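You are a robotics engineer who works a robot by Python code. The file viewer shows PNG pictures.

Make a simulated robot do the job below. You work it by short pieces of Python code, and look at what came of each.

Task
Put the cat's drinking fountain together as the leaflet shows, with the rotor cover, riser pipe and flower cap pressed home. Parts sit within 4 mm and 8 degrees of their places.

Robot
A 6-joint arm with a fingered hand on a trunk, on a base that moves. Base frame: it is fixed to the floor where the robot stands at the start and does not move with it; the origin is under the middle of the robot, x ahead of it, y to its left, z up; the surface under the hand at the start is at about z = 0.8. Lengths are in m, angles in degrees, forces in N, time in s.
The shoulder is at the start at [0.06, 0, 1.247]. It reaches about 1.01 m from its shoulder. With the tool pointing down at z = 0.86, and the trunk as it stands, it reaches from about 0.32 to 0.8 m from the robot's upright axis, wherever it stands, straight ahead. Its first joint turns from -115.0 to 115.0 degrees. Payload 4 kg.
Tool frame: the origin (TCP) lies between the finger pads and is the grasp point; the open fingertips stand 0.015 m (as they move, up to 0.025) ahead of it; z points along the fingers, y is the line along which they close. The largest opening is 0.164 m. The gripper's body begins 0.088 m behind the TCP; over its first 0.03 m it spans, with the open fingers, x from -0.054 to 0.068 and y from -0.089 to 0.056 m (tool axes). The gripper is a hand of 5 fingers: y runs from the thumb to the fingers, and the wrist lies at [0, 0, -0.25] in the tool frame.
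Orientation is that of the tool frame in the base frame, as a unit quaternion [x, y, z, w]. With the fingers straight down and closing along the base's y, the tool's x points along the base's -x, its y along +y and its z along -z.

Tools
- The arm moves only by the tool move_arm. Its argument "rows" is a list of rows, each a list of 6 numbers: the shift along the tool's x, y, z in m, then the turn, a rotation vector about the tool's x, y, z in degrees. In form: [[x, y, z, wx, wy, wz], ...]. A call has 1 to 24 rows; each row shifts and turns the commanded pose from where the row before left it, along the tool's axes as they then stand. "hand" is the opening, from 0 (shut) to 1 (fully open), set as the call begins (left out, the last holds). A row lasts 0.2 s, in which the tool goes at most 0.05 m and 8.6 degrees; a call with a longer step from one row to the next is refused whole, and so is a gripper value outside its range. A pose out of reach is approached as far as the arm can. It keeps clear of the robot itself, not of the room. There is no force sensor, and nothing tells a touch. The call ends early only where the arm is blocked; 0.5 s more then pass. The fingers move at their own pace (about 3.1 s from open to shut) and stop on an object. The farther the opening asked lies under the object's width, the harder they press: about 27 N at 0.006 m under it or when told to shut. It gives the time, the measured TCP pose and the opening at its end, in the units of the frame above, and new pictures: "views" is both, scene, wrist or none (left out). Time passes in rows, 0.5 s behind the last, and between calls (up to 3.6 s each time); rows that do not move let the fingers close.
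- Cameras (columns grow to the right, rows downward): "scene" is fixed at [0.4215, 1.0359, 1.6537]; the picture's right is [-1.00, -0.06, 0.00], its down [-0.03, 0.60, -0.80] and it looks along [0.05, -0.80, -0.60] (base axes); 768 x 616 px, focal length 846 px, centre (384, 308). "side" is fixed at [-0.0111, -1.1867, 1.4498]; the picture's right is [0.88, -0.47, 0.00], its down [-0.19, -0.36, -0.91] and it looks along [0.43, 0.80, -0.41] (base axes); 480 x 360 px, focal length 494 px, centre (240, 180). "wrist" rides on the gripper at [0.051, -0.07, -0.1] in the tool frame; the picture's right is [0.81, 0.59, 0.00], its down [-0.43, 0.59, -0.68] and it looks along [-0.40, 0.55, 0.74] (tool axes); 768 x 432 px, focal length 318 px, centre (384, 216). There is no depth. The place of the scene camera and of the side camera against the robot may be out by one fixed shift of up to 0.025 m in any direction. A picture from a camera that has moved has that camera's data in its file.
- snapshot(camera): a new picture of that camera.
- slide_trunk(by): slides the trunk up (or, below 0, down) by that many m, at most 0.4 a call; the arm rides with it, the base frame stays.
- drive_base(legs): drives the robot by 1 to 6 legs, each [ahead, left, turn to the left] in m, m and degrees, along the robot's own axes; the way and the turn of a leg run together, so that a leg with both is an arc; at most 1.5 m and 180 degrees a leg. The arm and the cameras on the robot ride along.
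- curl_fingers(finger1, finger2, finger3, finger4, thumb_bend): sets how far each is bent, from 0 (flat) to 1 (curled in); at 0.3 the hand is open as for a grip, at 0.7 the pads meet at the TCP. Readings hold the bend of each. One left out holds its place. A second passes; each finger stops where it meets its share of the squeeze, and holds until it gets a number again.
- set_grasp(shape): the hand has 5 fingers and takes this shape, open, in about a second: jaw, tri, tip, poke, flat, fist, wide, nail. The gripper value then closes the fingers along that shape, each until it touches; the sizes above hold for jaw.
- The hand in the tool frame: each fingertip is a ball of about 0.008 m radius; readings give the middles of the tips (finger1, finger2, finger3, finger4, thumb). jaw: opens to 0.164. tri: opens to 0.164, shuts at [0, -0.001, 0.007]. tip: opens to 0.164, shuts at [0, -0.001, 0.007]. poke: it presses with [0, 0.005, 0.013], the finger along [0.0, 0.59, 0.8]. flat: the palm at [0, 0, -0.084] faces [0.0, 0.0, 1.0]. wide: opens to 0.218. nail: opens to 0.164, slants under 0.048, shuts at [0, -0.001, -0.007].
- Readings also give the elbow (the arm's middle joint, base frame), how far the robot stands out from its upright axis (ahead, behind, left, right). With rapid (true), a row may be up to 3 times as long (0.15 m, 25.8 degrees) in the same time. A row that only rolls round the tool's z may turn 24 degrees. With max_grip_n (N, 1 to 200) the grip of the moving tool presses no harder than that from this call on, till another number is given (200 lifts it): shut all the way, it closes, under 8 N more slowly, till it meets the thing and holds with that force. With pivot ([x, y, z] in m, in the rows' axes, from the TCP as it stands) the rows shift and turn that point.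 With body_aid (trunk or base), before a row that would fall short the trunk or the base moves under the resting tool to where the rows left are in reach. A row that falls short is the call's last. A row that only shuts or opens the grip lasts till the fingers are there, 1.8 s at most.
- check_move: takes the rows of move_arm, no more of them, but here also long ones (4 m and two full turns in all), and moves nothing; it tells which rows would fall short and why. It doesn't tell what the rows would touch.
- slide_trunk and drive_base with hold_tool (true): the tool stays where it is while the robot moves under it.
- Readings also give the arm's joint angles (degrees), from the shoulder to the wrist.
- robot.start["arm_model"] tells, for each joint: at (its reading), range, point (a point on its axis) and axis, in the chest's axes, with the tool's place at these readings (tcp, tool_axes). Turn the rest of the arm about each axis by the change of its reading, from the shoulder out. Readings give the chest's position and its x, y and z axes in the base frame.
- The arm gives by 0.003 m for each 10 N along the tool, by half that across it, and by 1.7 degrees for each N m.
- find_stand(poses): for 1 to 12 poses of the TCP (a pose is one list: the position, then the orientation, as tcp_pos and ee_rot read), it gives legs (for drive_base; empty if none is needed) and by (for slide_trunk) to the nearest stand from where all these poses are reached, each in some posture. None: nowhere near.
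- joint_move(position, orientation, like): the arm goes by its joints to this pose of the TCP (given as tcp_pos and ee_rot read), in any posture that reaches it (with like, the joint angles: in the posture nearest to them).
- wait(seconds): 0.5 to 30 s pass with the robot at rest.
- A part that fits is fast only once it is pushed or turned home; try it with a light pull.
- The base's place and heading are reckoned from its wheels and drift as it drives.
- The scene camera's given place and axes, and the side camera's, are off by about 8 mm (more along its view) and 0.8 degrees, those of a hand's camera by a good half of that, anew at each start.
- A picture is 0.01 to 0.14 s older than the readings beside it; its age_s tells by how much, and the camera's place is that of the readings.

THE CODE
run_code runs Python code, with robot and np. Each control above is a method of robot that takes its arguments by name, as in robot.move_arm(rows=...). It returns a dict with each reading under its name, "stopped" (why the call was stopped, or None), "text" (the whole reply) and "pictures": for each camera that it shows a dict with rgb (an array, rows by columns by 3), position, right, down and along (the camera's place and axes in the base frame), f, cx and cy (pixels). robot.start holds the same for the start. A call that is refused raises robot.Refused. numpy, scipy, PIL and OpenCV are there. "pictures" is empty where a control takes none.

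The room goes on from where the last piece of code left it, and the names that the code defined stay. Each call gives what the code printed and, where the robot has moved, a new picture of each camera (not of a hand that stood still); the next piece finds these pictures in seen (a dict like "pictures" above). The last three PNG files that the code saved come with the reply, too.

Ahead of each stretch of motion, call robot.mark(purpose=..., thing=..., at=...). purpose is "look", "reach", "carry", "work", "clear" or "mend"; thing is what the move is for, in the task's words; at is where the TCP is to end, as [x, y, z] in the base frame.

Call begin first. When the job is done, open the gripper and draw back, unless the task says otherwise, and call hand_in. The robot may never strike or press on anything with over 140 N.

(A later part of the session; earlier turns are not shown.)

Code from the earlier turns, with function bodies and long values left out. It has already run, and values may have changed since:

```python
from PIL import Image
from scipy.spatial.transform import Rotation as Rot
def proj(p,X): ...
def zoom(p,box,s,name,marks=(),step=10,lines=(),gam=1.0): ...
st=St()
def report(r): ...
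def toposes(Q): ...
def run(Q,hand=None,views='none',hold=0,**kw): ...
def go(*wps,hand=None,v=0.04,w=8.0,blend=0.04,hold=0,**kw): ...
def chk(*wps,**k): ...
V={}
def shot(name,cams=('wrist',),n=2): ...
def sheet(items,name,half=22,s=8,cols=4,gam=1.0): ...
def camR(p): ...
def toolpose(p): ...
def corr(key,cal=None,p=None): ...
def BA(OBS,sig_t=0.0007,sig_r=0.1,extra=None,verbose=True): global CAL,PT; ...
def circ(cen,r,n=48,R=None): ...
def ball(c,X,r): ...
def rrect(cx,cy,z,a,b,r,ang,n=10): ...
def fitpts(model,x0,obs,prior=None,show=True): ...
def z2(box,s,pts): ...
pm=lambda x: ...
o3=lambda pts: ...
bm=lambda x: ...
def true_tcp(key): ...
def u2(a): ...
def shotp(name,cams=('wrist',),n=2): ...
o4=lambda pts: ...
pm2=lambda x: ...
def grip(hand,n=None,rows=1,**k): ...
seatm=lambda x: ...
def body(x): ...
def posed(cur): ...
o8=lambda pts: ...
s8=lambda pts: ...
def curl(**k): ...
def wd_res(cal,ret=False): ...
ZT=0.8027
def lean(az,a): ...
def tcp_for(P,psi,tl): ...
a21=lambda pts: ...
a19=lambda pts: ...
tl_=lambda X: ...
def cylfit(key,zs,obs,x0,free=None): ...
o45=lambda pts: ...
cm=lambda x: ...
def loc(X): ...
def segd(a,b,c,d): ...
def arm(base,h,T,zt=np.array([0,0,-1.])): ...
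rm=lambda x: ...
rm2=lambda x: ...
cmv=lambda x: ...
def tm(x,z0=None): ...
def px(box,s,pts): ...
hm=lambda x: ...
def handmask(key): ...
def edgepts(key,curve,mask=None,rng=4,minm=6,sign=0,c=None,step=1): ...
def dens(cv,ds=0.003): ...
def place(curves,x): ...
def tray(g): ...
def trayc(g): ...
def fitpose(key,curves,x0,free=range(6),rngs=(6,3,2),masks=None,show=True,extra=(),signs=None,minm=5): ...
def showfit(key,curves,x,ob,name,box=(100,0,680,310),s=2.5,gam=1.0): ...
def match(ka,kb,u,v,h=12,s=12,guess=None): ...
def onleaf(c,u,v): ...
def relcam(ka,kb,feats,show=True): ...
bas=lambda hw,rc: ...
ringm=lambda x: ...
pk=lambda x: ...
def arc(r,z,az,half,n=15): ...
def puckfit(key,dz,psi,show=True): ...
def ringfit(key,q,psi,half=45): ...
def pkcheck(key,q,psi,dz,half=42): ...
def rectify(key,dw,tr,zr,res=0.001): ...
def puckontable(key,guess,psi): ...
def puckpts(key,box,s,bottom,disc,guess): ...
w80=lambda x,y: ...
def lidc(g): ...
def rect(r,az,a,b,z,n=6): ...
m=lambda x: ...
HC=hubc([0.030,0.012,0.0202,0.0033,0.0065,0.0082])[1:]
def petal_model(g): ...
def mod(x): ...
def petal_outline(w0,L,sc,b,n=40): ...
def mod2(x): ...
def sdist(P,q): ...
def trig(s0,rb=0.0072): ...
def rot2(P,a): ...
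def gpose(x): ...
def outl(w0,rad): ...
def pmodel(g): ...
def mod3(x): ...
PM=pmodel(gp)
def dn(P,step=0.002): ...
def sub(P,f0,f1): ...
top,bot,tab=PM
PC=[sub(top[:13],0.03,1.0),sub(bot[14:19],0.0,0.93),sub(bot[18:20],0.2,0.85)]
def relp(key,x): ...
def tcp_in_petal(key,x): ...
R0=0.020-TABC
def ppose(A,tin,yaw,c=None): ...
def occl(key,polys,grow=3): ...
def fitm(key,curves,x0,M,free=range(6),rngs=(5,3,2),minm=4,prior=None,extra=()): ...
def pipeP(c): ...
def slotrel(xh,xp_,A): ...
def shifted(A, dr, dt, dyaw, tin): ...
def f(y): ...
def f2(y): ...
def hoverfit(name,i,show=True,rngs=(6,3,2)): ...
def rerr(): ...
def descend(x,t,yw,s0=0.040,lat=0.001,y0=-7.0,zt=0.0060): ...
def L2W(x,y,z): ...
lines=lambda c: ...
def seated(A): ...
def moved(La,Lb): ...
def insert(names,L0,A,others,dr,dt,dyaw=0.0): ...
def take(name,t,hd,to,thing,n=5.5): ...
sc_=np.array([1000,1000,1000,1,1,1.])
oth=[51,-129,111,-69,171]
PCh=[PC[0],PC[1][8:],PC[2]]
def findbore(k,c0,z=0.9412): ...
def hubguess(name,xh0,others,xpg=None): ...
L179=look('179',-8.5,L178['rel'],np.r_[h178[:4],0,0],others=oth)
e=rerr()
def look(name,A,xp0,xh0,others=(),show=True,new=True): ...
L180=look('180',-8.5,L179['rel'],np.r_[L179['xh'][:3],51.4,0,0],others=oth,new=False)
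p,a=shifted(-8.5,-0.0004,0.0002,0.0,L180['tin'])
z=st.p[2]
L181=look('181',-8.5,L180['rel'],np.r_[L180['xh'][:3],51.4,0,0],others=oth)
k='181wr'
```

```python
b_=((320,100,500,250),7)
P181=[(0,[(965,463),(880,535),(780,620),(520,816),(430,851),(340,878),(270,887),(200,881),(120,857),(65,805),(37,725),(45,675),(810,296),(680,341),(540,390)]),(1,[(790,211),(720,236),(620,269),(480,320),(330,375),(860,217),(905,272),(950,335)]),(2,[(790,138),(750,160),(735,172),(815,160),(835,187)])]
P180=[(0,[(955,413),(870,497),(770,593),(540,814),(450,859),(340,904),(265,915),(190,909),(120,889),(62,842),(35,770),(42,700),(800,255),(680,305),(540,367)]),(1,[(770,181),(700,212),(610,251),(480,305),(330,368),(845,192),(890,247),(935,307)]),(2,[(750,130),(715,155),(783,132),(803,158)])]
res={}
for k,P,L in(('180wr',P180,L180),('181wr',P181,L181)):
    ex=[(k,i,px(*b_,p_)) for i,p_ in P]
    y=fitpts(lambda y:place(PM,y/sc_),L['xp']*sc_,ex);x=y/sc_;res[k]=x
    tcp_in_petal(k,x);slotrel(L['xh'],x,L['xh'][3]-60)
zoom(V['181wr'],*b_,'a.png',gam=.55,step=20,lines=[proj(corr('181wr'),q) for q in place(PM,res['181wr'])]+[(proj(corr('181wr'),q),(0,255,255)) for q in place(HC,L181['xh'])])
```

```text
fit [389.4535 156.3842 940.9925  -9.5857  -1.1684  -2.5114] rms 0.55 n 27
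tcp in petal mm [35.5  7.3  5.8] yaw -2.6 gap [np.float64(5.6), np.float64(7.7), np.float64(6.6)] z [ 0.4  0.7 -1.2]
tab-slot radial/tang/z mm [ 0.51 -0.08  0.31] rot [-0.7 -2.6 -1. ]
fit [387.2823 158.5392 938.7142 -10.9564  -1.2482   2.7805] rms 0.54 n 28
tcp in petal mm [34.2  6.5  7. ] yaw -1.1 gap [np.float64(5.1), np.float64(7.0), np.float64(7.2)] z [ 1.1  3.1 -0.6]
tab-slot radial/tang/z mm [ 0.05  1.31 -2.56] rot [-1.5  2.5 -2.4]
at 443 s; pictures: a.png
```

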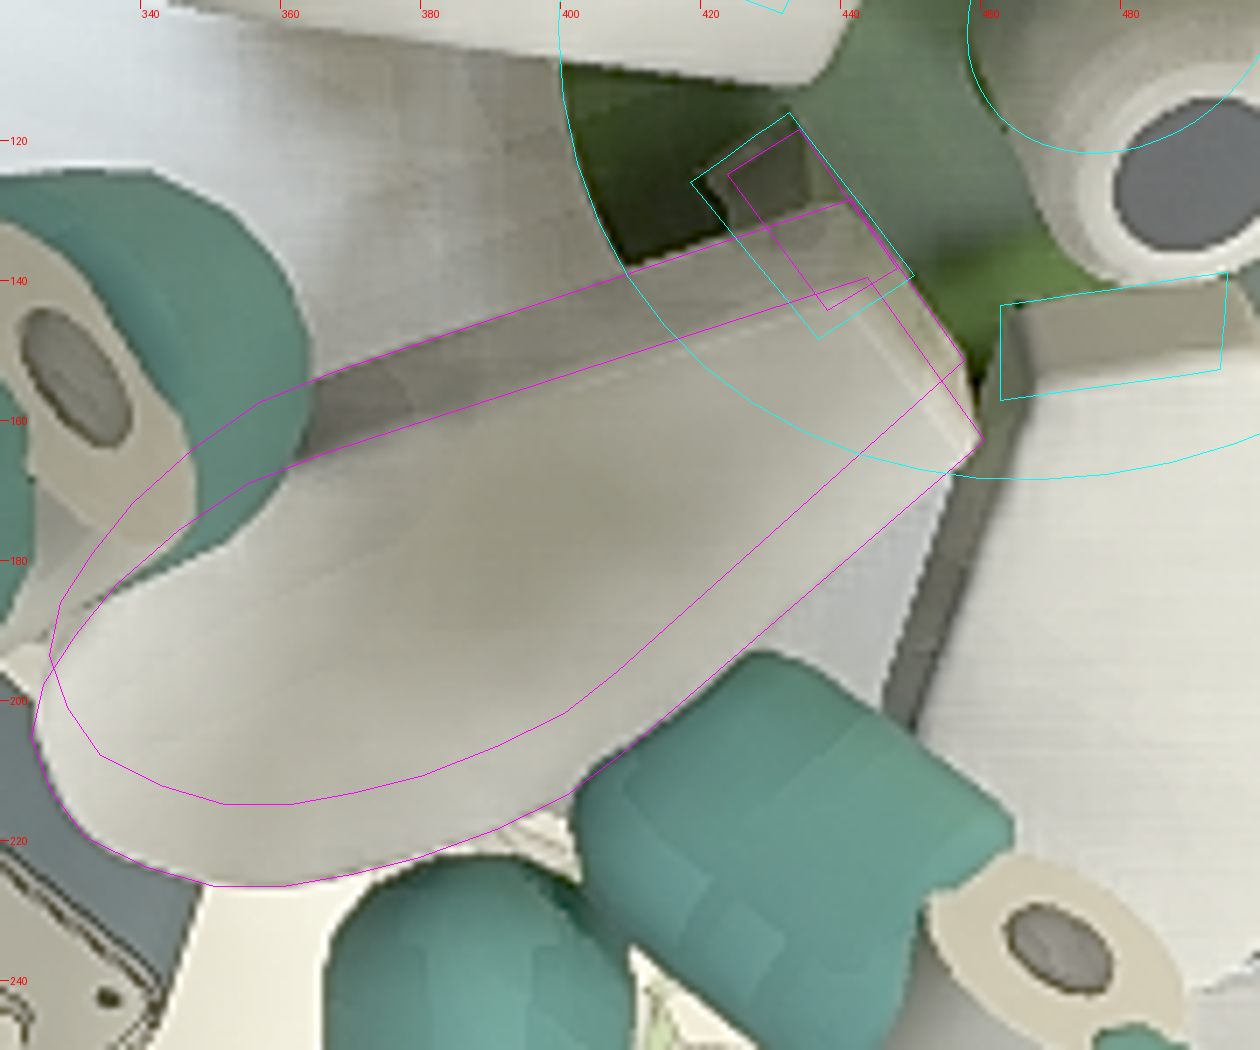

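```python
rel=relp('181wr',res['181wr'])
p,a=shifted(-9,0.0012,-0.0002,1.5,np.array([0.0345,0.0065]))
go((p[0],p[1],st.p[2],a),v=0.002,w=2)
L182=look('182',-8.5,rel,np.r_[L181['xh'][:3],51.4,0,0],others=oth)
zoom(V['182wr'],(320,100,500,250),7,'b.png',gam=.55,step=20,lines=[proj(corr('182wr'),q) for q in place(PM,L182['xp'])])
```

```text
t 443.6 tcp [0.4239, 0.1597, 0.9424] err mm [ 0.8 -0.  -0.6] rot err [-0.14 -0.22  0.02] w 0.0321 stop None
182wr pose [ 0.3875  0.1566  0.939  -7.2791 -1.1475  1.1654] n [38, 13, 4]
tcp in petal mm [35.1  7.2  5.8] yaw -3.4 gap [np.float64(5.7), np.float64(7.5), np.float64(6.6)] z [ 0.1  1.5 -1.6]
182wr pose [0.3724 0.1597 0.9412 0.     0.     0.    ] n [23]
182wr pose [ 0.3721  0.1592  0.9115 51.3997 -0.0317  0.0399] n [7, 22]
tab-slot radial/tang/z mm [ 0.07 -0.62 -2.78] rot [-1.3  1.   1.3]
at 444 s; pictures: scene, wrist, side, a.png, b.png
```

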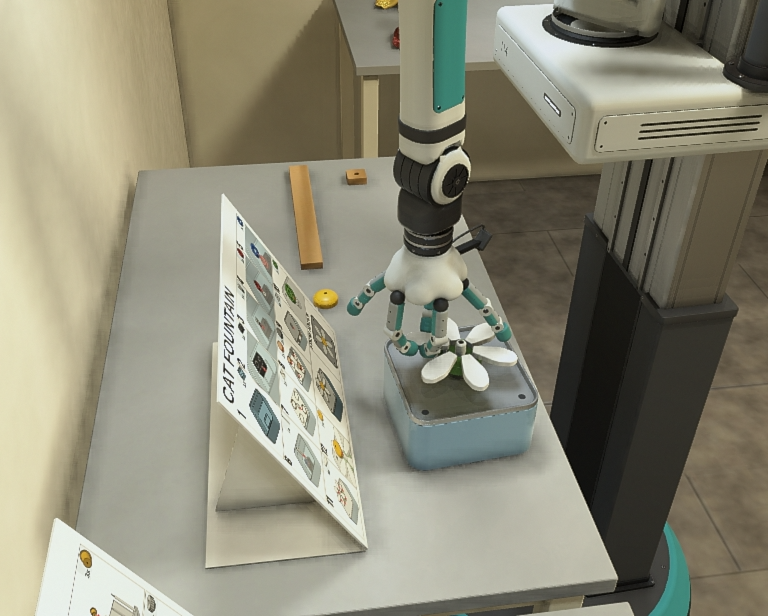

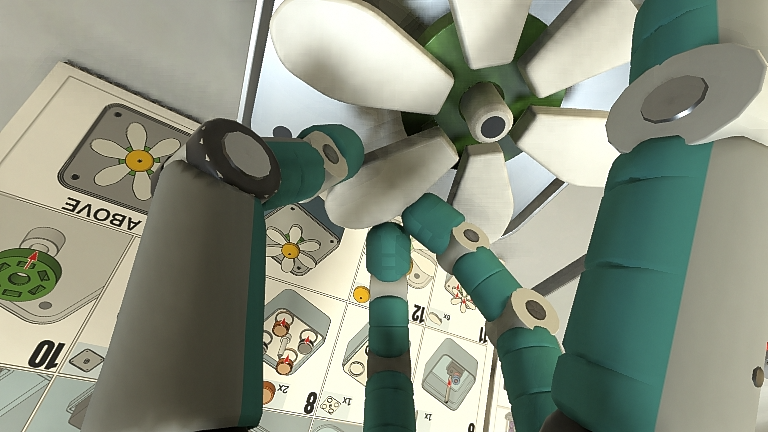

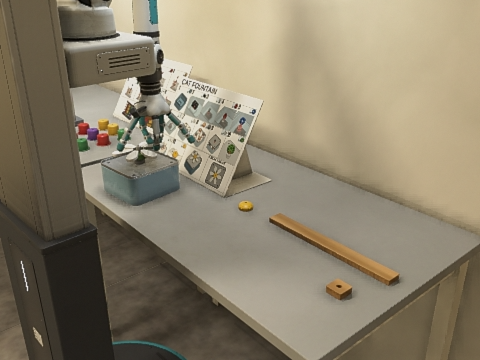

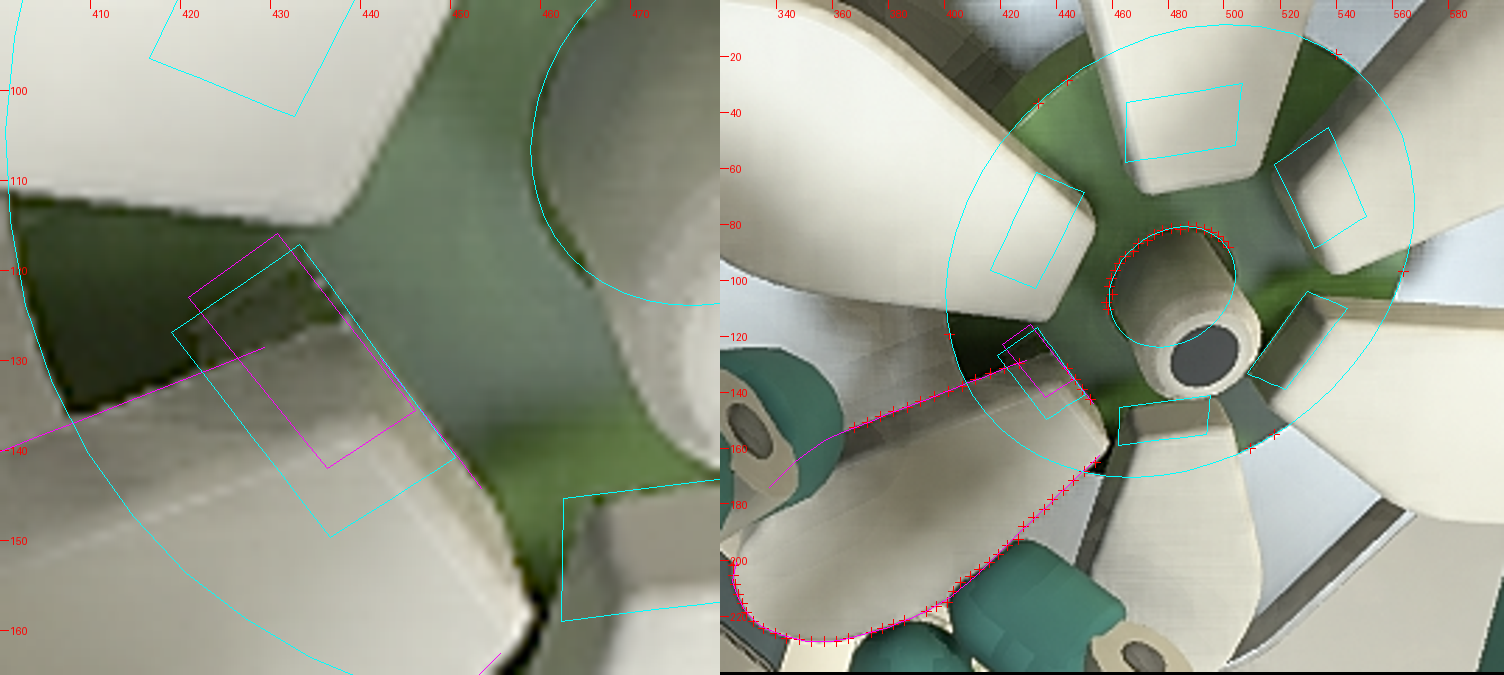

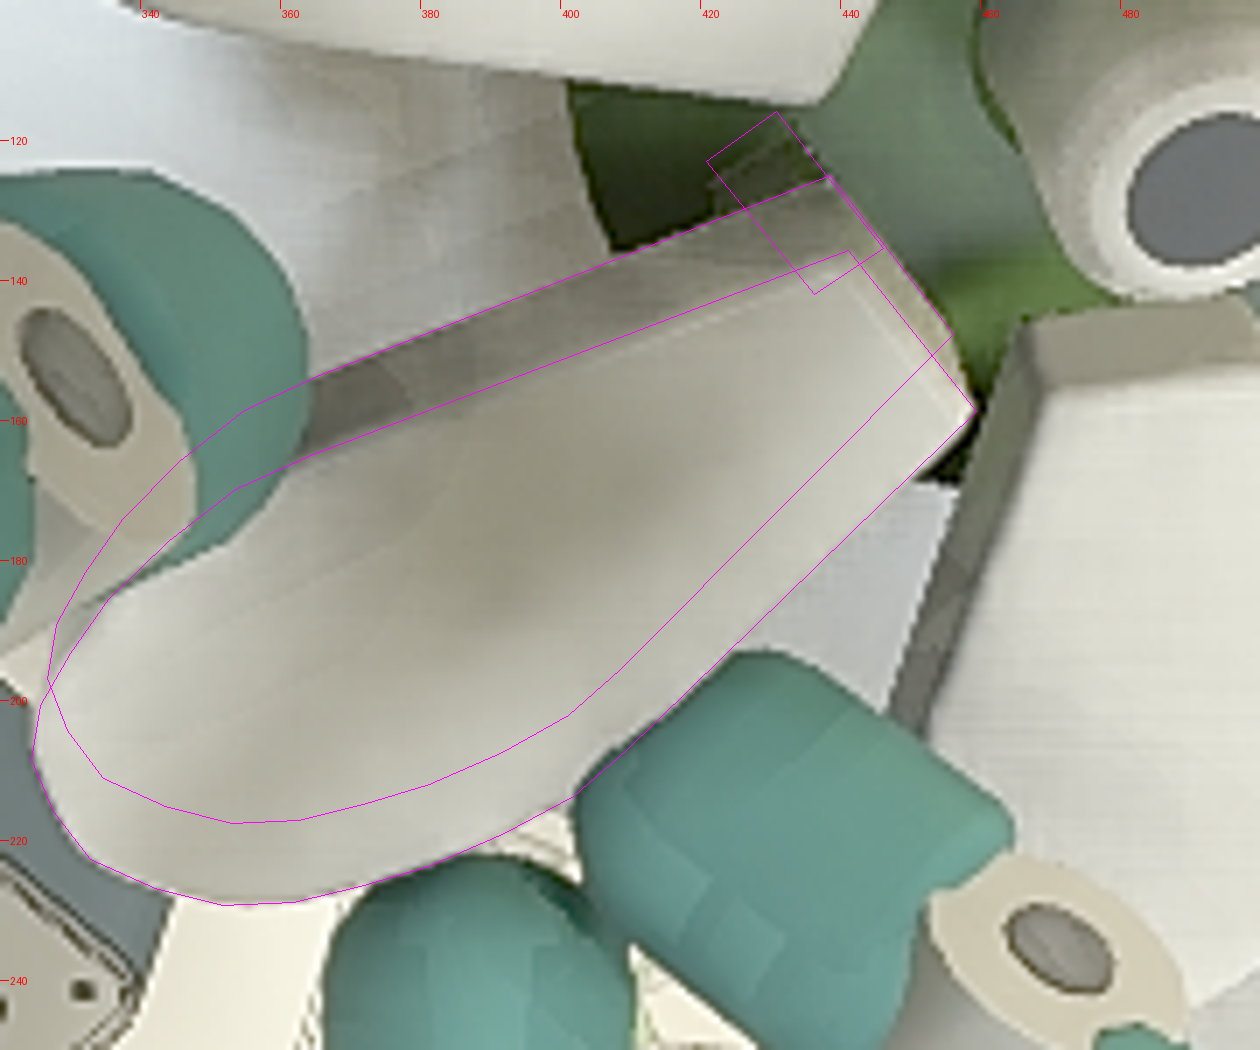

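```python
p,a=shifted(-9,0.0002,0.0,-0.6,L182['tin'])
go((p[0],p[1],st.p[2]-0.0058,a),v=0.003)
L183=look('183',-8.5,L182['rel'],np.r_[L182['xh'][:3],51.4,0,0],others=oth);moved(L182,L183)
zoom(V['183wr'],(320,100,500,250),7,'b.png',gam=.55,step=20,lines=[proj(corr('183wr'),q) for q in place(PM,L183['xp'])])
```

```text
t 444.7 tcp [0.4242, 0.1588, 0.937] err mm [ 0.9 -0.5 -0.2] rot err [-0.24 -0.09  0.16] w 0.0321 stop None
183wr pose [ 0.3871  0.1558  0.9325 -7.6921 -1.2054  0.9233] n [37, 13, 3]
tcp in petal mm [35.   7.2  5.6] yaw -3.4 gap [np.float64(5.7), np.float64(7.5), np.float64(6.6)] z [-0.   1.3 -1.8]
183wr pose [0.3719 0.159  0.9412 0.     0.     0.    ] n [19]
183wr pose [ 0.3719  0.1587  0.911  51.4    -0.0733 -0.0571] n [8, 21]
tab-slot radial/tang/z mm [-0.03 -0.99 -8.89] rot [-1.3  0.8  0.9]
tab moved in hand [-0.1  -0.03 -0.09]
at 445 s; pictures: scene, wrist, side, a.png, b.png
```

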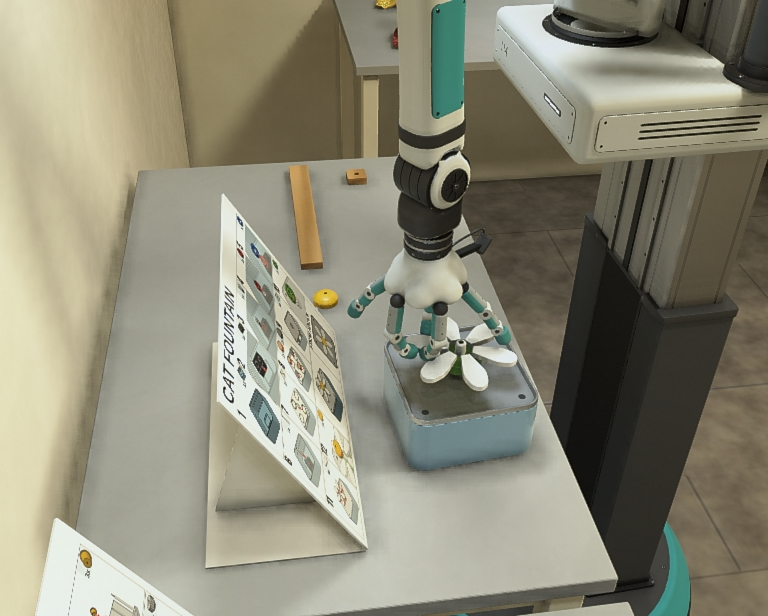

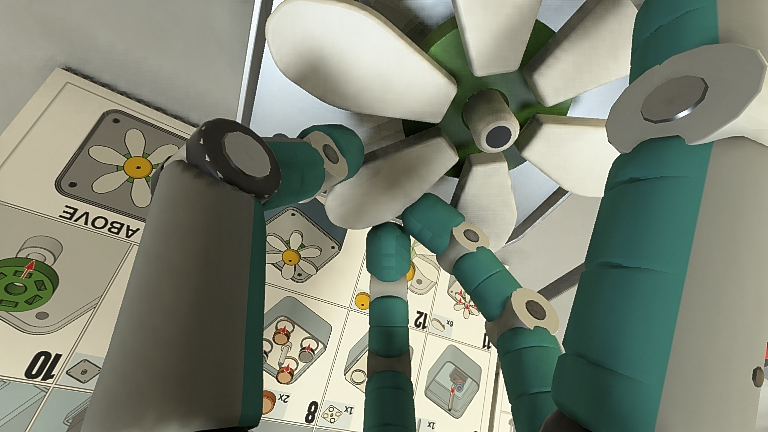

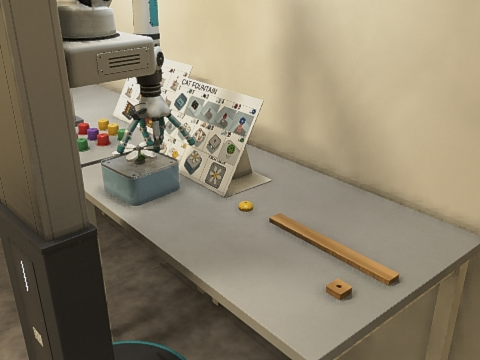

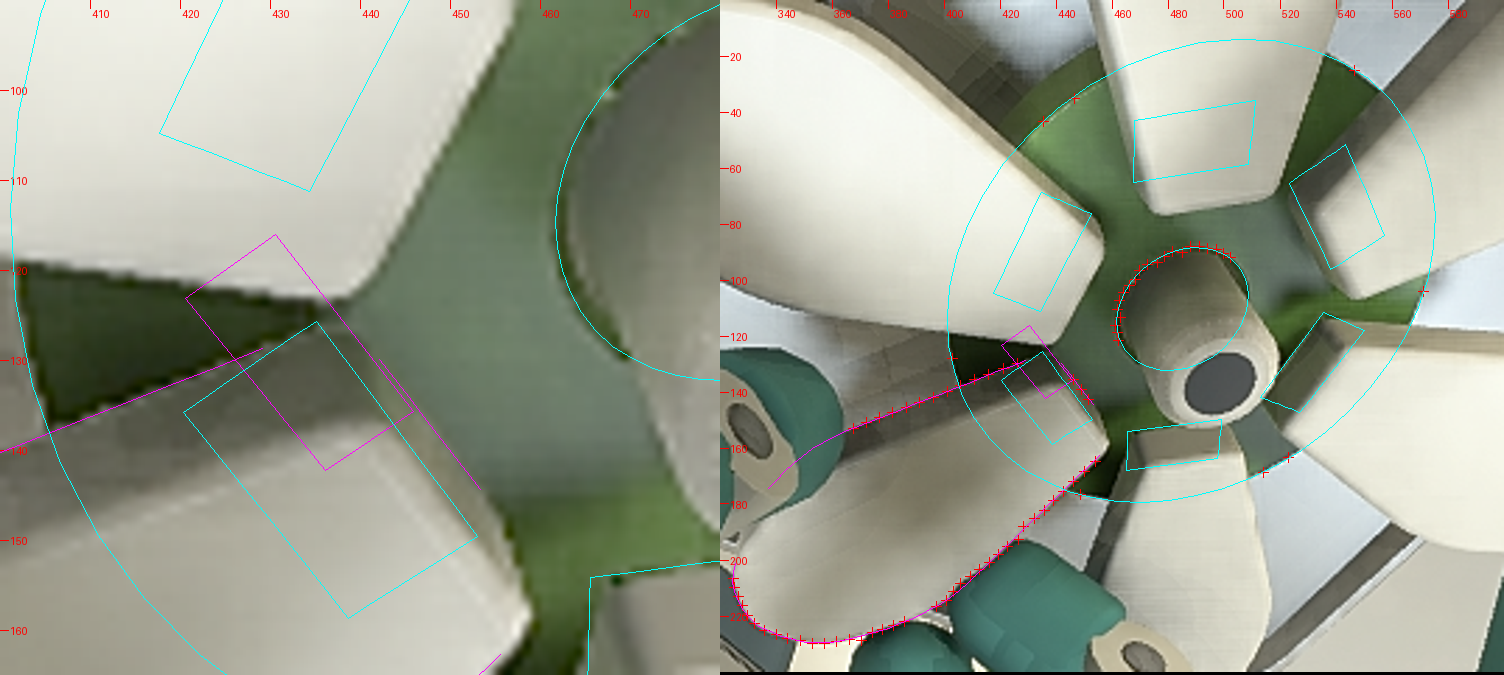

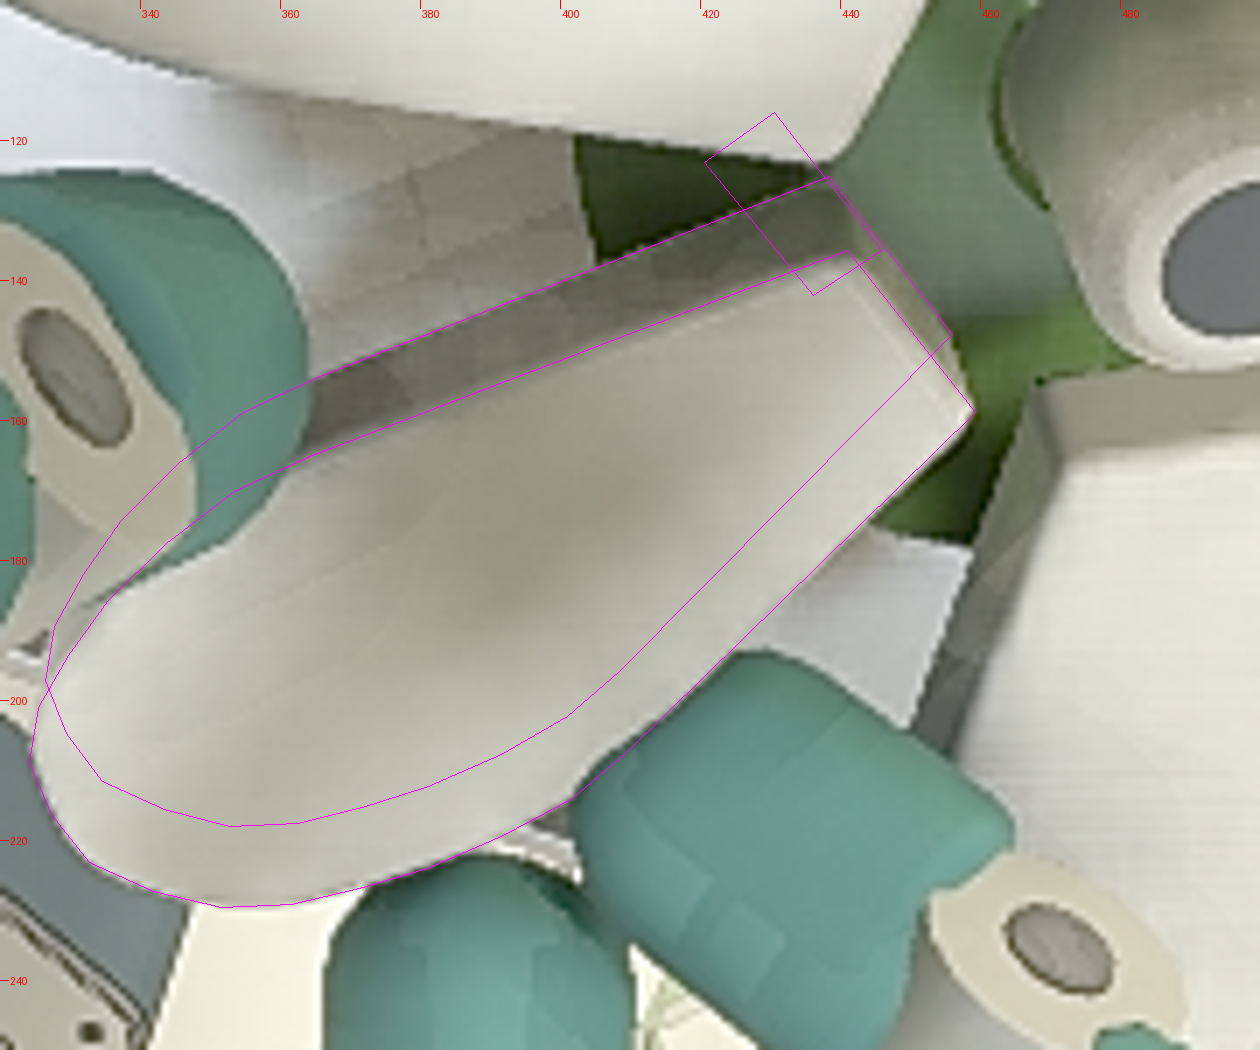

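```python
go((st.p[0],st.p[1],st.p[2]-0.0011,st.psi),v=0.003)
print(st.last['bend'],np.round(np.array(st.last['fingertips'])*1000,1).tolist())
robot.mark(purpose='clear',thing='sixth petal',at=[st.p[0],st.p[1],0.968])
r=robot.curl_fingers(finger1=0.0,finger2=0.652,finger3=0.634,finger4=0.0,thumb_bend=0.565);report(r)
print(r['bend'],np.round(np.array(r['fingertips'])*1000,1).tolist())
shot('184',n=2)
zoom(V['184wr'],(300,80,540,270),5,'b.png',gam=.6,step=20)
```

```text
t 445.2 tcp [0.424, 0.159, 0.9356] err mm [ 0.7 -0.3 -0.5] rot err [-0.24 -0.09  0.16] w 0.0321 stop None
[0.17, 0.67, 0.66, 0.16, 0.6] [[100.9, -31.5, -2.2], [8.2, 11.9, 5.8], [-10.6, 14.5, 4.8], [-101.8, -33.2, -1.7], [-0.6, -28.9, 6.8]]
t 446.5 tcp [0.424, 0.159, 0.9356] err mm [ 0.7 -0.3 -0.5] rot err [-0.24 -0.09  0.16] w 0.0912 stop None
[0.13, 0.65, 0.63, 0.09, 0.56] [[106.3, -34.2, -5.9], [11.1, 14.9, 5.4], [-12.7, 17.5, 7.1], [-110.4, -35.6, -8.9], [-0.2, -36.4, 7.9]]
at 446 s; pictures: scene, wrist, side, b.png
```

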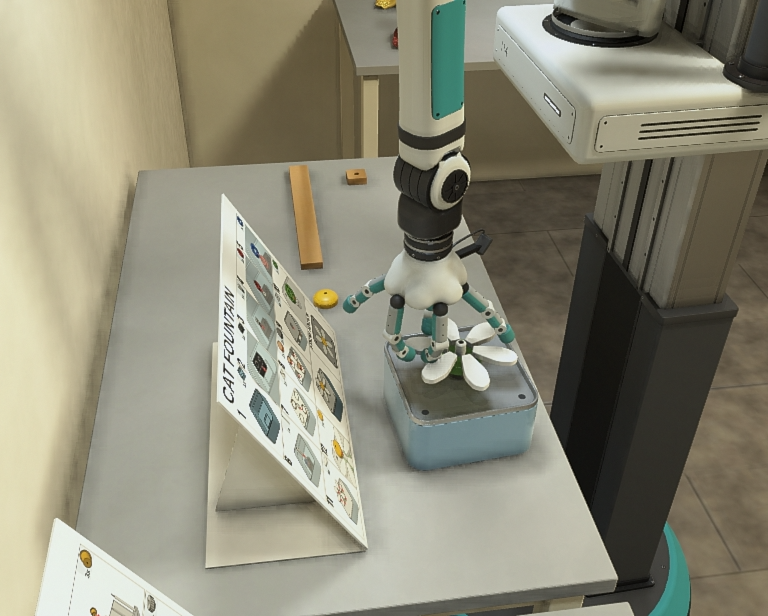

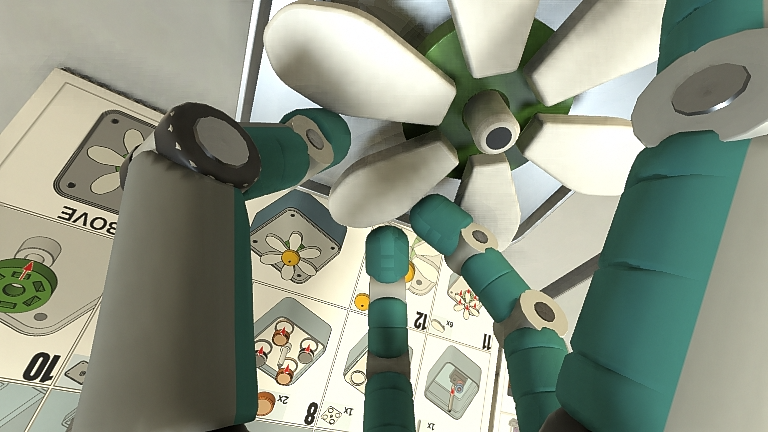

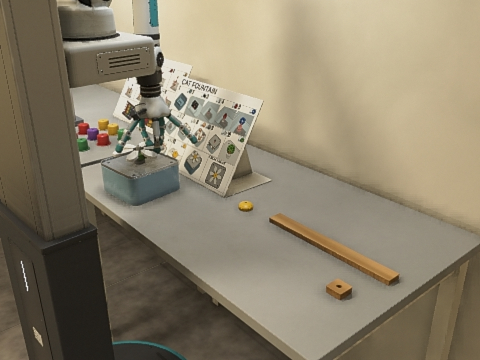

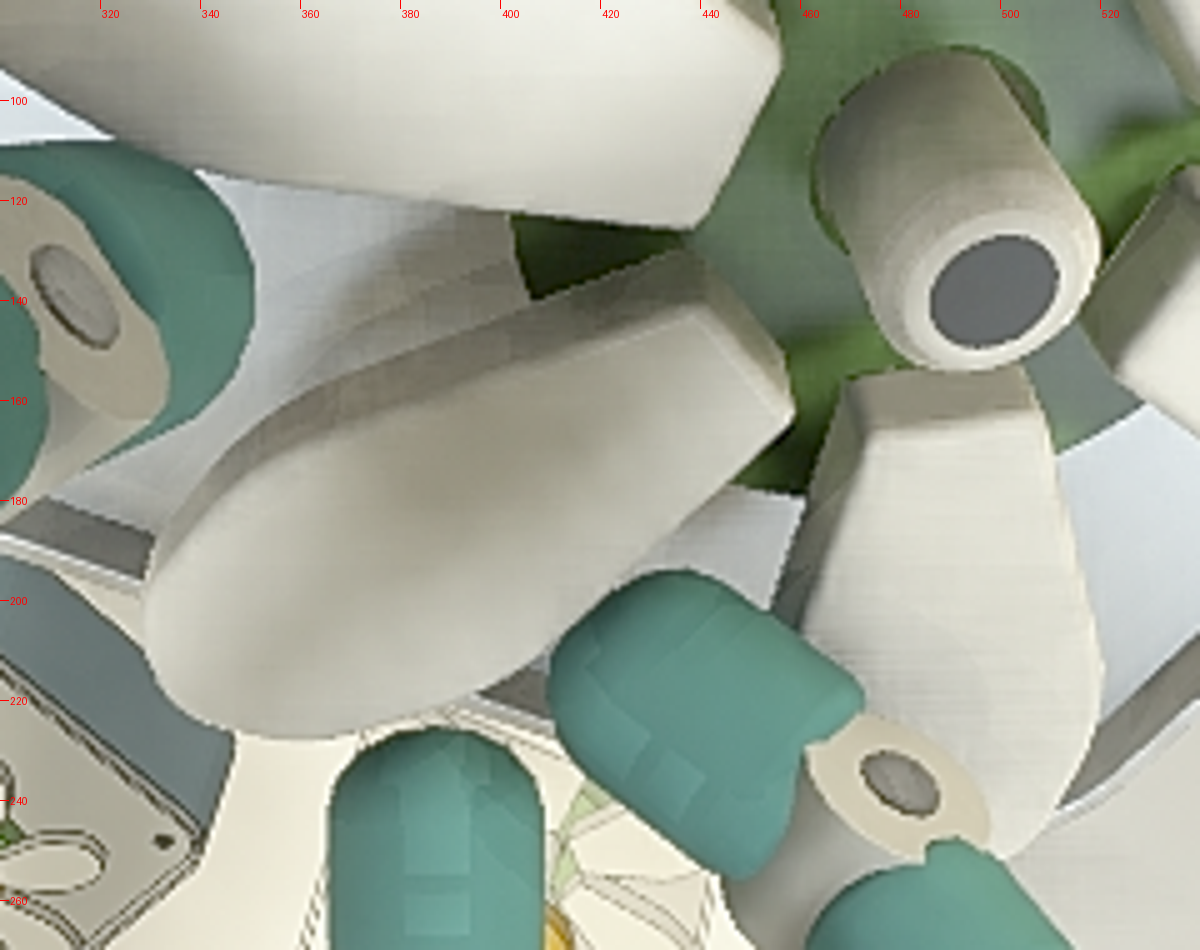

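```python
go((st.p[0],st.p[1],0.972,st.psi),v=0.010)
shot('185',('wrist','scene','side'),n=4)
zoom(V['185wr'],(270,0,640,220),4,'a.png',gam=.7,step=20)
zoom(V['185si'],(110,130,170,175),18,'b.png')
```

```text
t 447.9 tcp [0.4237, 0.1588, 0.9729] err mm [ 0.4 -0.5  0.9] rot err [-0.11  0.01  0.16] w 0.0971 stop None
at 448 s; pictures: scene, wrist, side, a.png, b.png
```

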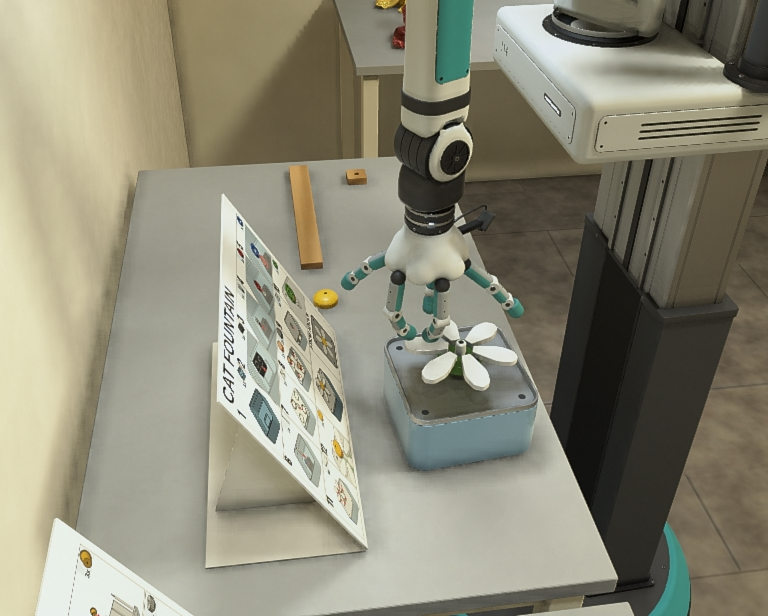

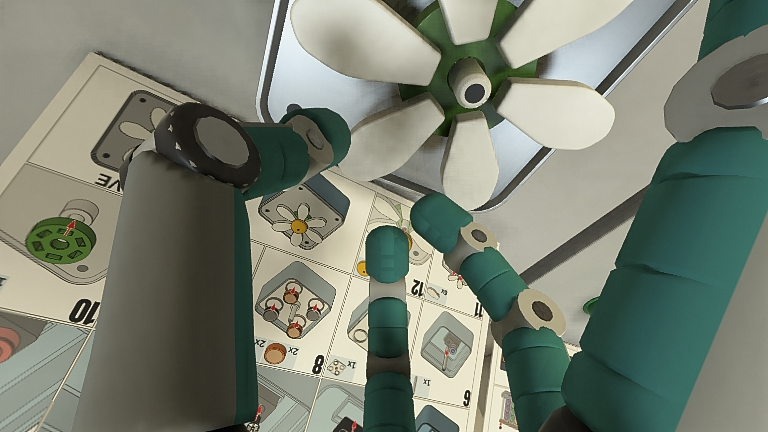

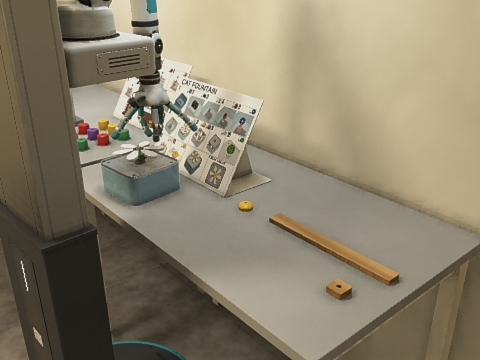

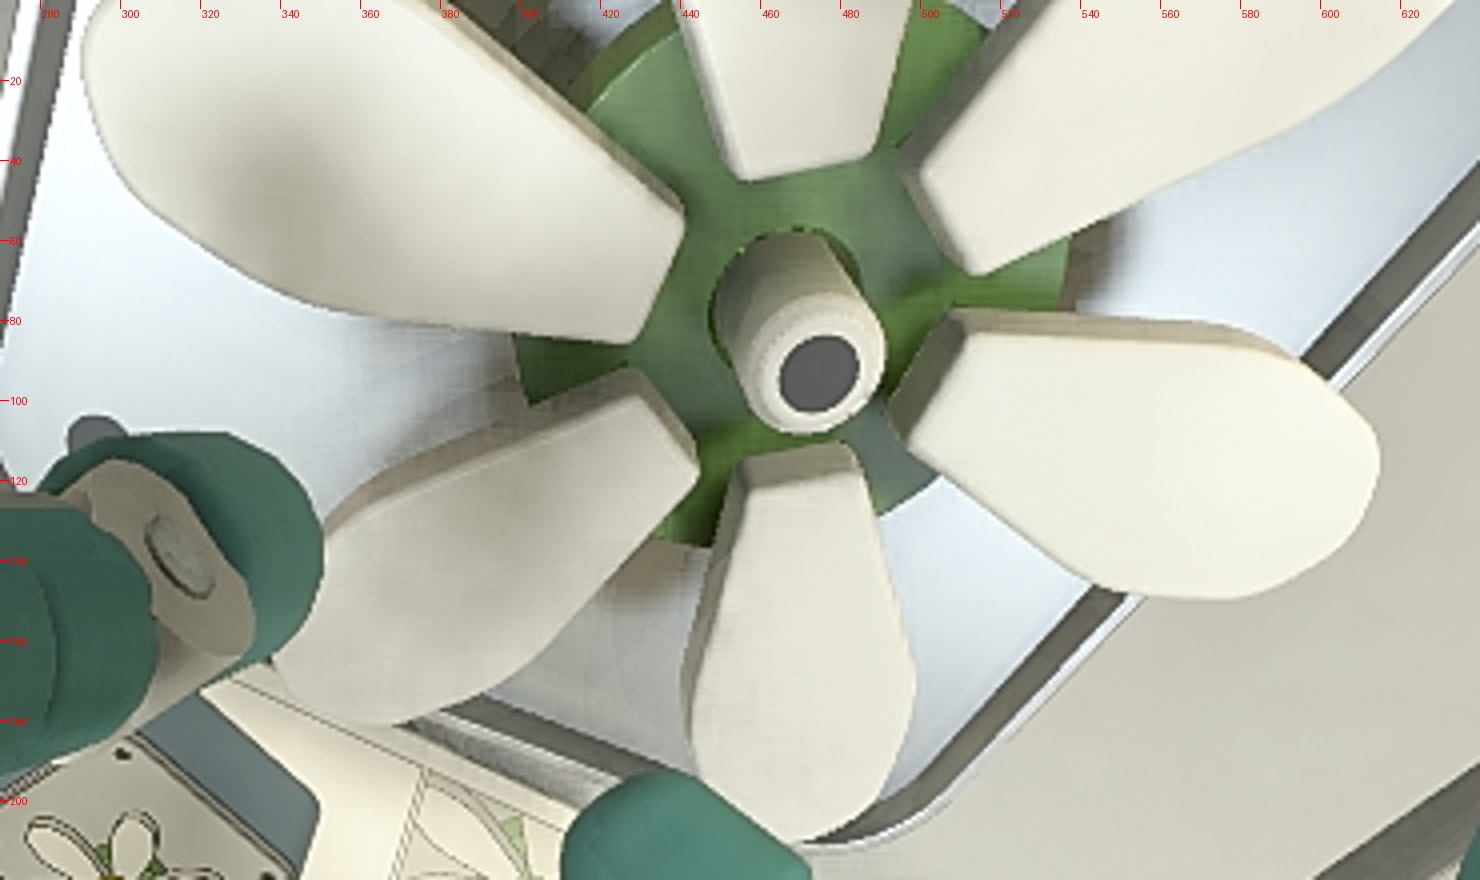

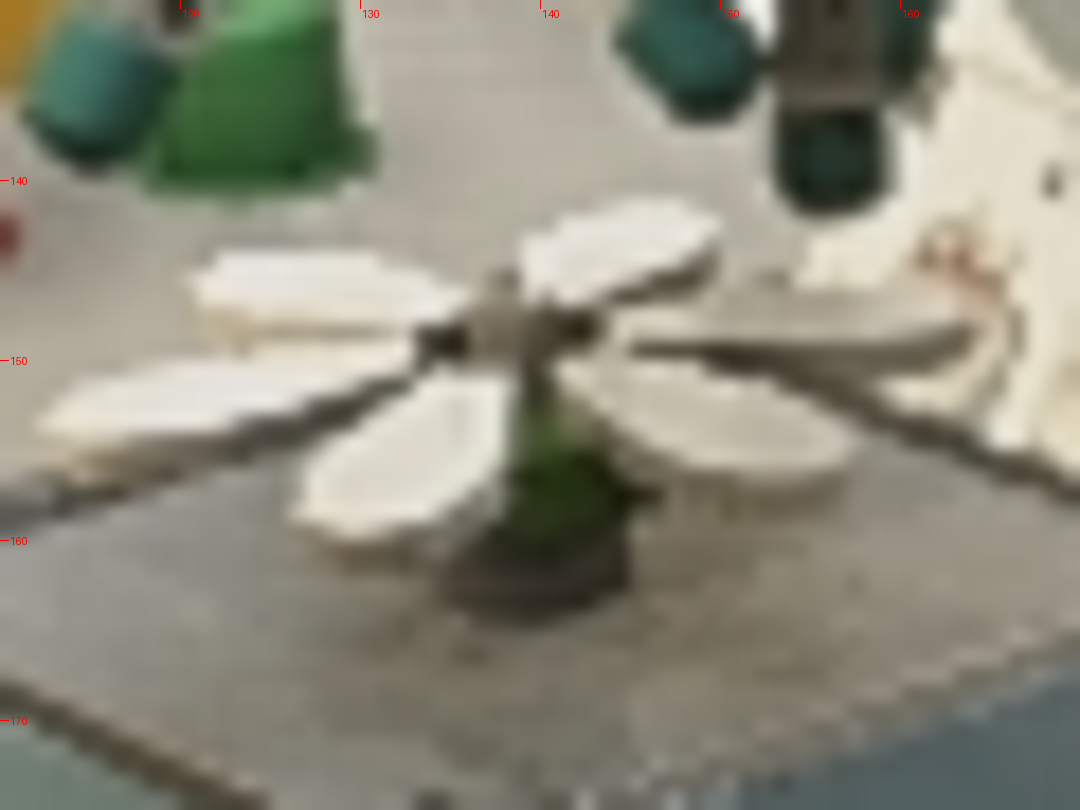

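```python
items=[]
for k in ['81wr','84wr','129wr','130wr','132wr','135wr','124wr','166wr','150wr','141sc','141si']:
    c=corr(k);u,v=proj(c,[0.5896,-0.1015,0.812]);print(k,round(u),round(v),np.round(np.linalg.norm(c['position']-[0.5896,-0.1015,0.812]),3))
    if k.endswith('wr'):items.append((V[k],u,v))
sheet(items,'a.png',half=40,s=6,cols=3)
```

```text
81wr 449 327 0.301
84wr 447 333 0.299
129wr 77 220 0.446
130wr 60 238 0.435
132wr 539 259 0.24
135wr 544 256 0.238
124wr 85 199 0.457
166wr 285 280 0.445
150wr 566 269 0.472
141sc 325 297 1.415
141si 246 205 1.377
at 448 s; pictures: a.png
```

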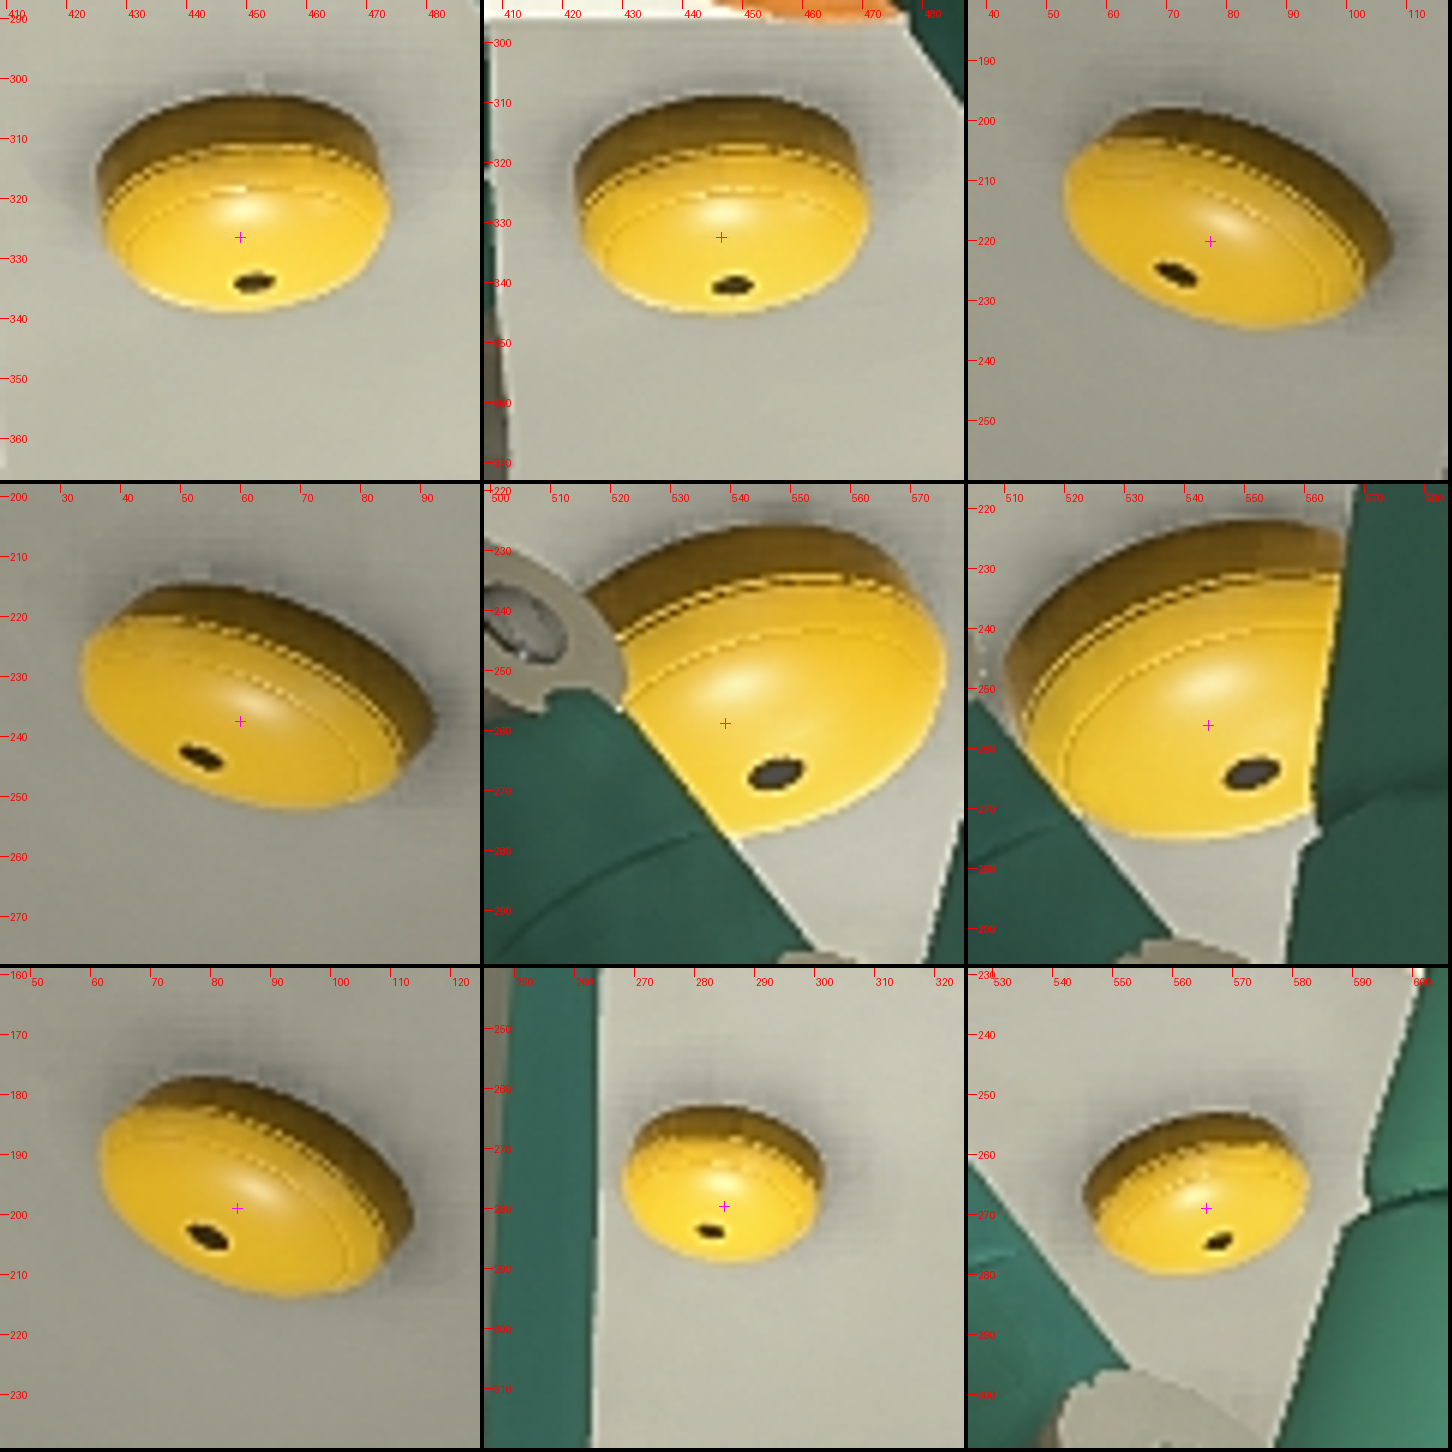

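```python
def sp(i,pts):
    k=['81wr','84wr','129wr','130wr','132wr','135wr'][i];c=corr(k);u,v=proj(c,[0.5896,-0.1015,0.812])
    ox,oy=(i%3)*484,(i//3)*484
    cx,cy={0:(240,237),1:(721,237),2:(1210,241),3:(240,721),4:(725,723),5:(1208,725)}[i]
    return k,[(u+(x-cx)/6,v+(y-cy)/6) for x,y in pts]
O=[(0,0,[(100,160),(140,118),(190,100),(250,93),(310,101),(355,122),(374,148)]),(0,1,[(105,215),(140,170),(190,150),(250,143),(310,148),(355,165)]),(0,2,[(234,283),(275,282),(254,274),(254,291)]),
(4,0,[(590,592),(650,555),(720,531),(790,524),(850,535),(890,560)]),(4,1,[(620,637),(690,597),(760,578),(830,574),(880,583)]),(4,2,[(749,780),(803,768),(775,760),(777,789)]),
(5,0,[(1005,665),(1030,617),(1090,568),(1160,536),(1230,521),(1290,521)]),(5,1,[(1025,715),(1060,655),(1130,607),(1210,581),(1290,572)]),(5,2,[(1225,779),(1280,768),(1251,759),(1253,789)])]
ex=[]
for i,j,pts in O:
    k,q=sp(i,pts);ex.append((k,j+3*{0:0,4:1,5:2}[i],q))
def capm(y):
    out=[]
    for v in range(3):
        cx,cy=y[4+2*v:6+2*v]/1000
        out+=[circ([cx,cy,ZT],y[0]/1000),circ([cx,cy,ZT+y[1]/1000],y[0]/1000),circ([cx,cy,ZT+y[2]/1000],y[3]/1000)]
    return out
yc=fitpts(capm,np.array([20,9,18,3]+[589.6,-101.5]*3,float),ex)
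sheet([(V[k],*proj(corr(k),[0.5896,-0.1015,0.812])) for k in('141sc','141si')],'a.png',half=20,s=12,cols=2)
# the leaflet's step 12
zoom(V['131wr'],(395,225,500,315),9,None).rotate(180).save('b.png')
```

```text
fit [  20.4803    7.5339   17.8145    2.7721  586.7601 -102.1878  586.9841 -101.8438  587.867  -102.8751] rms 0.22 n 47
at 448 s; pictures: a.png, b.png
```

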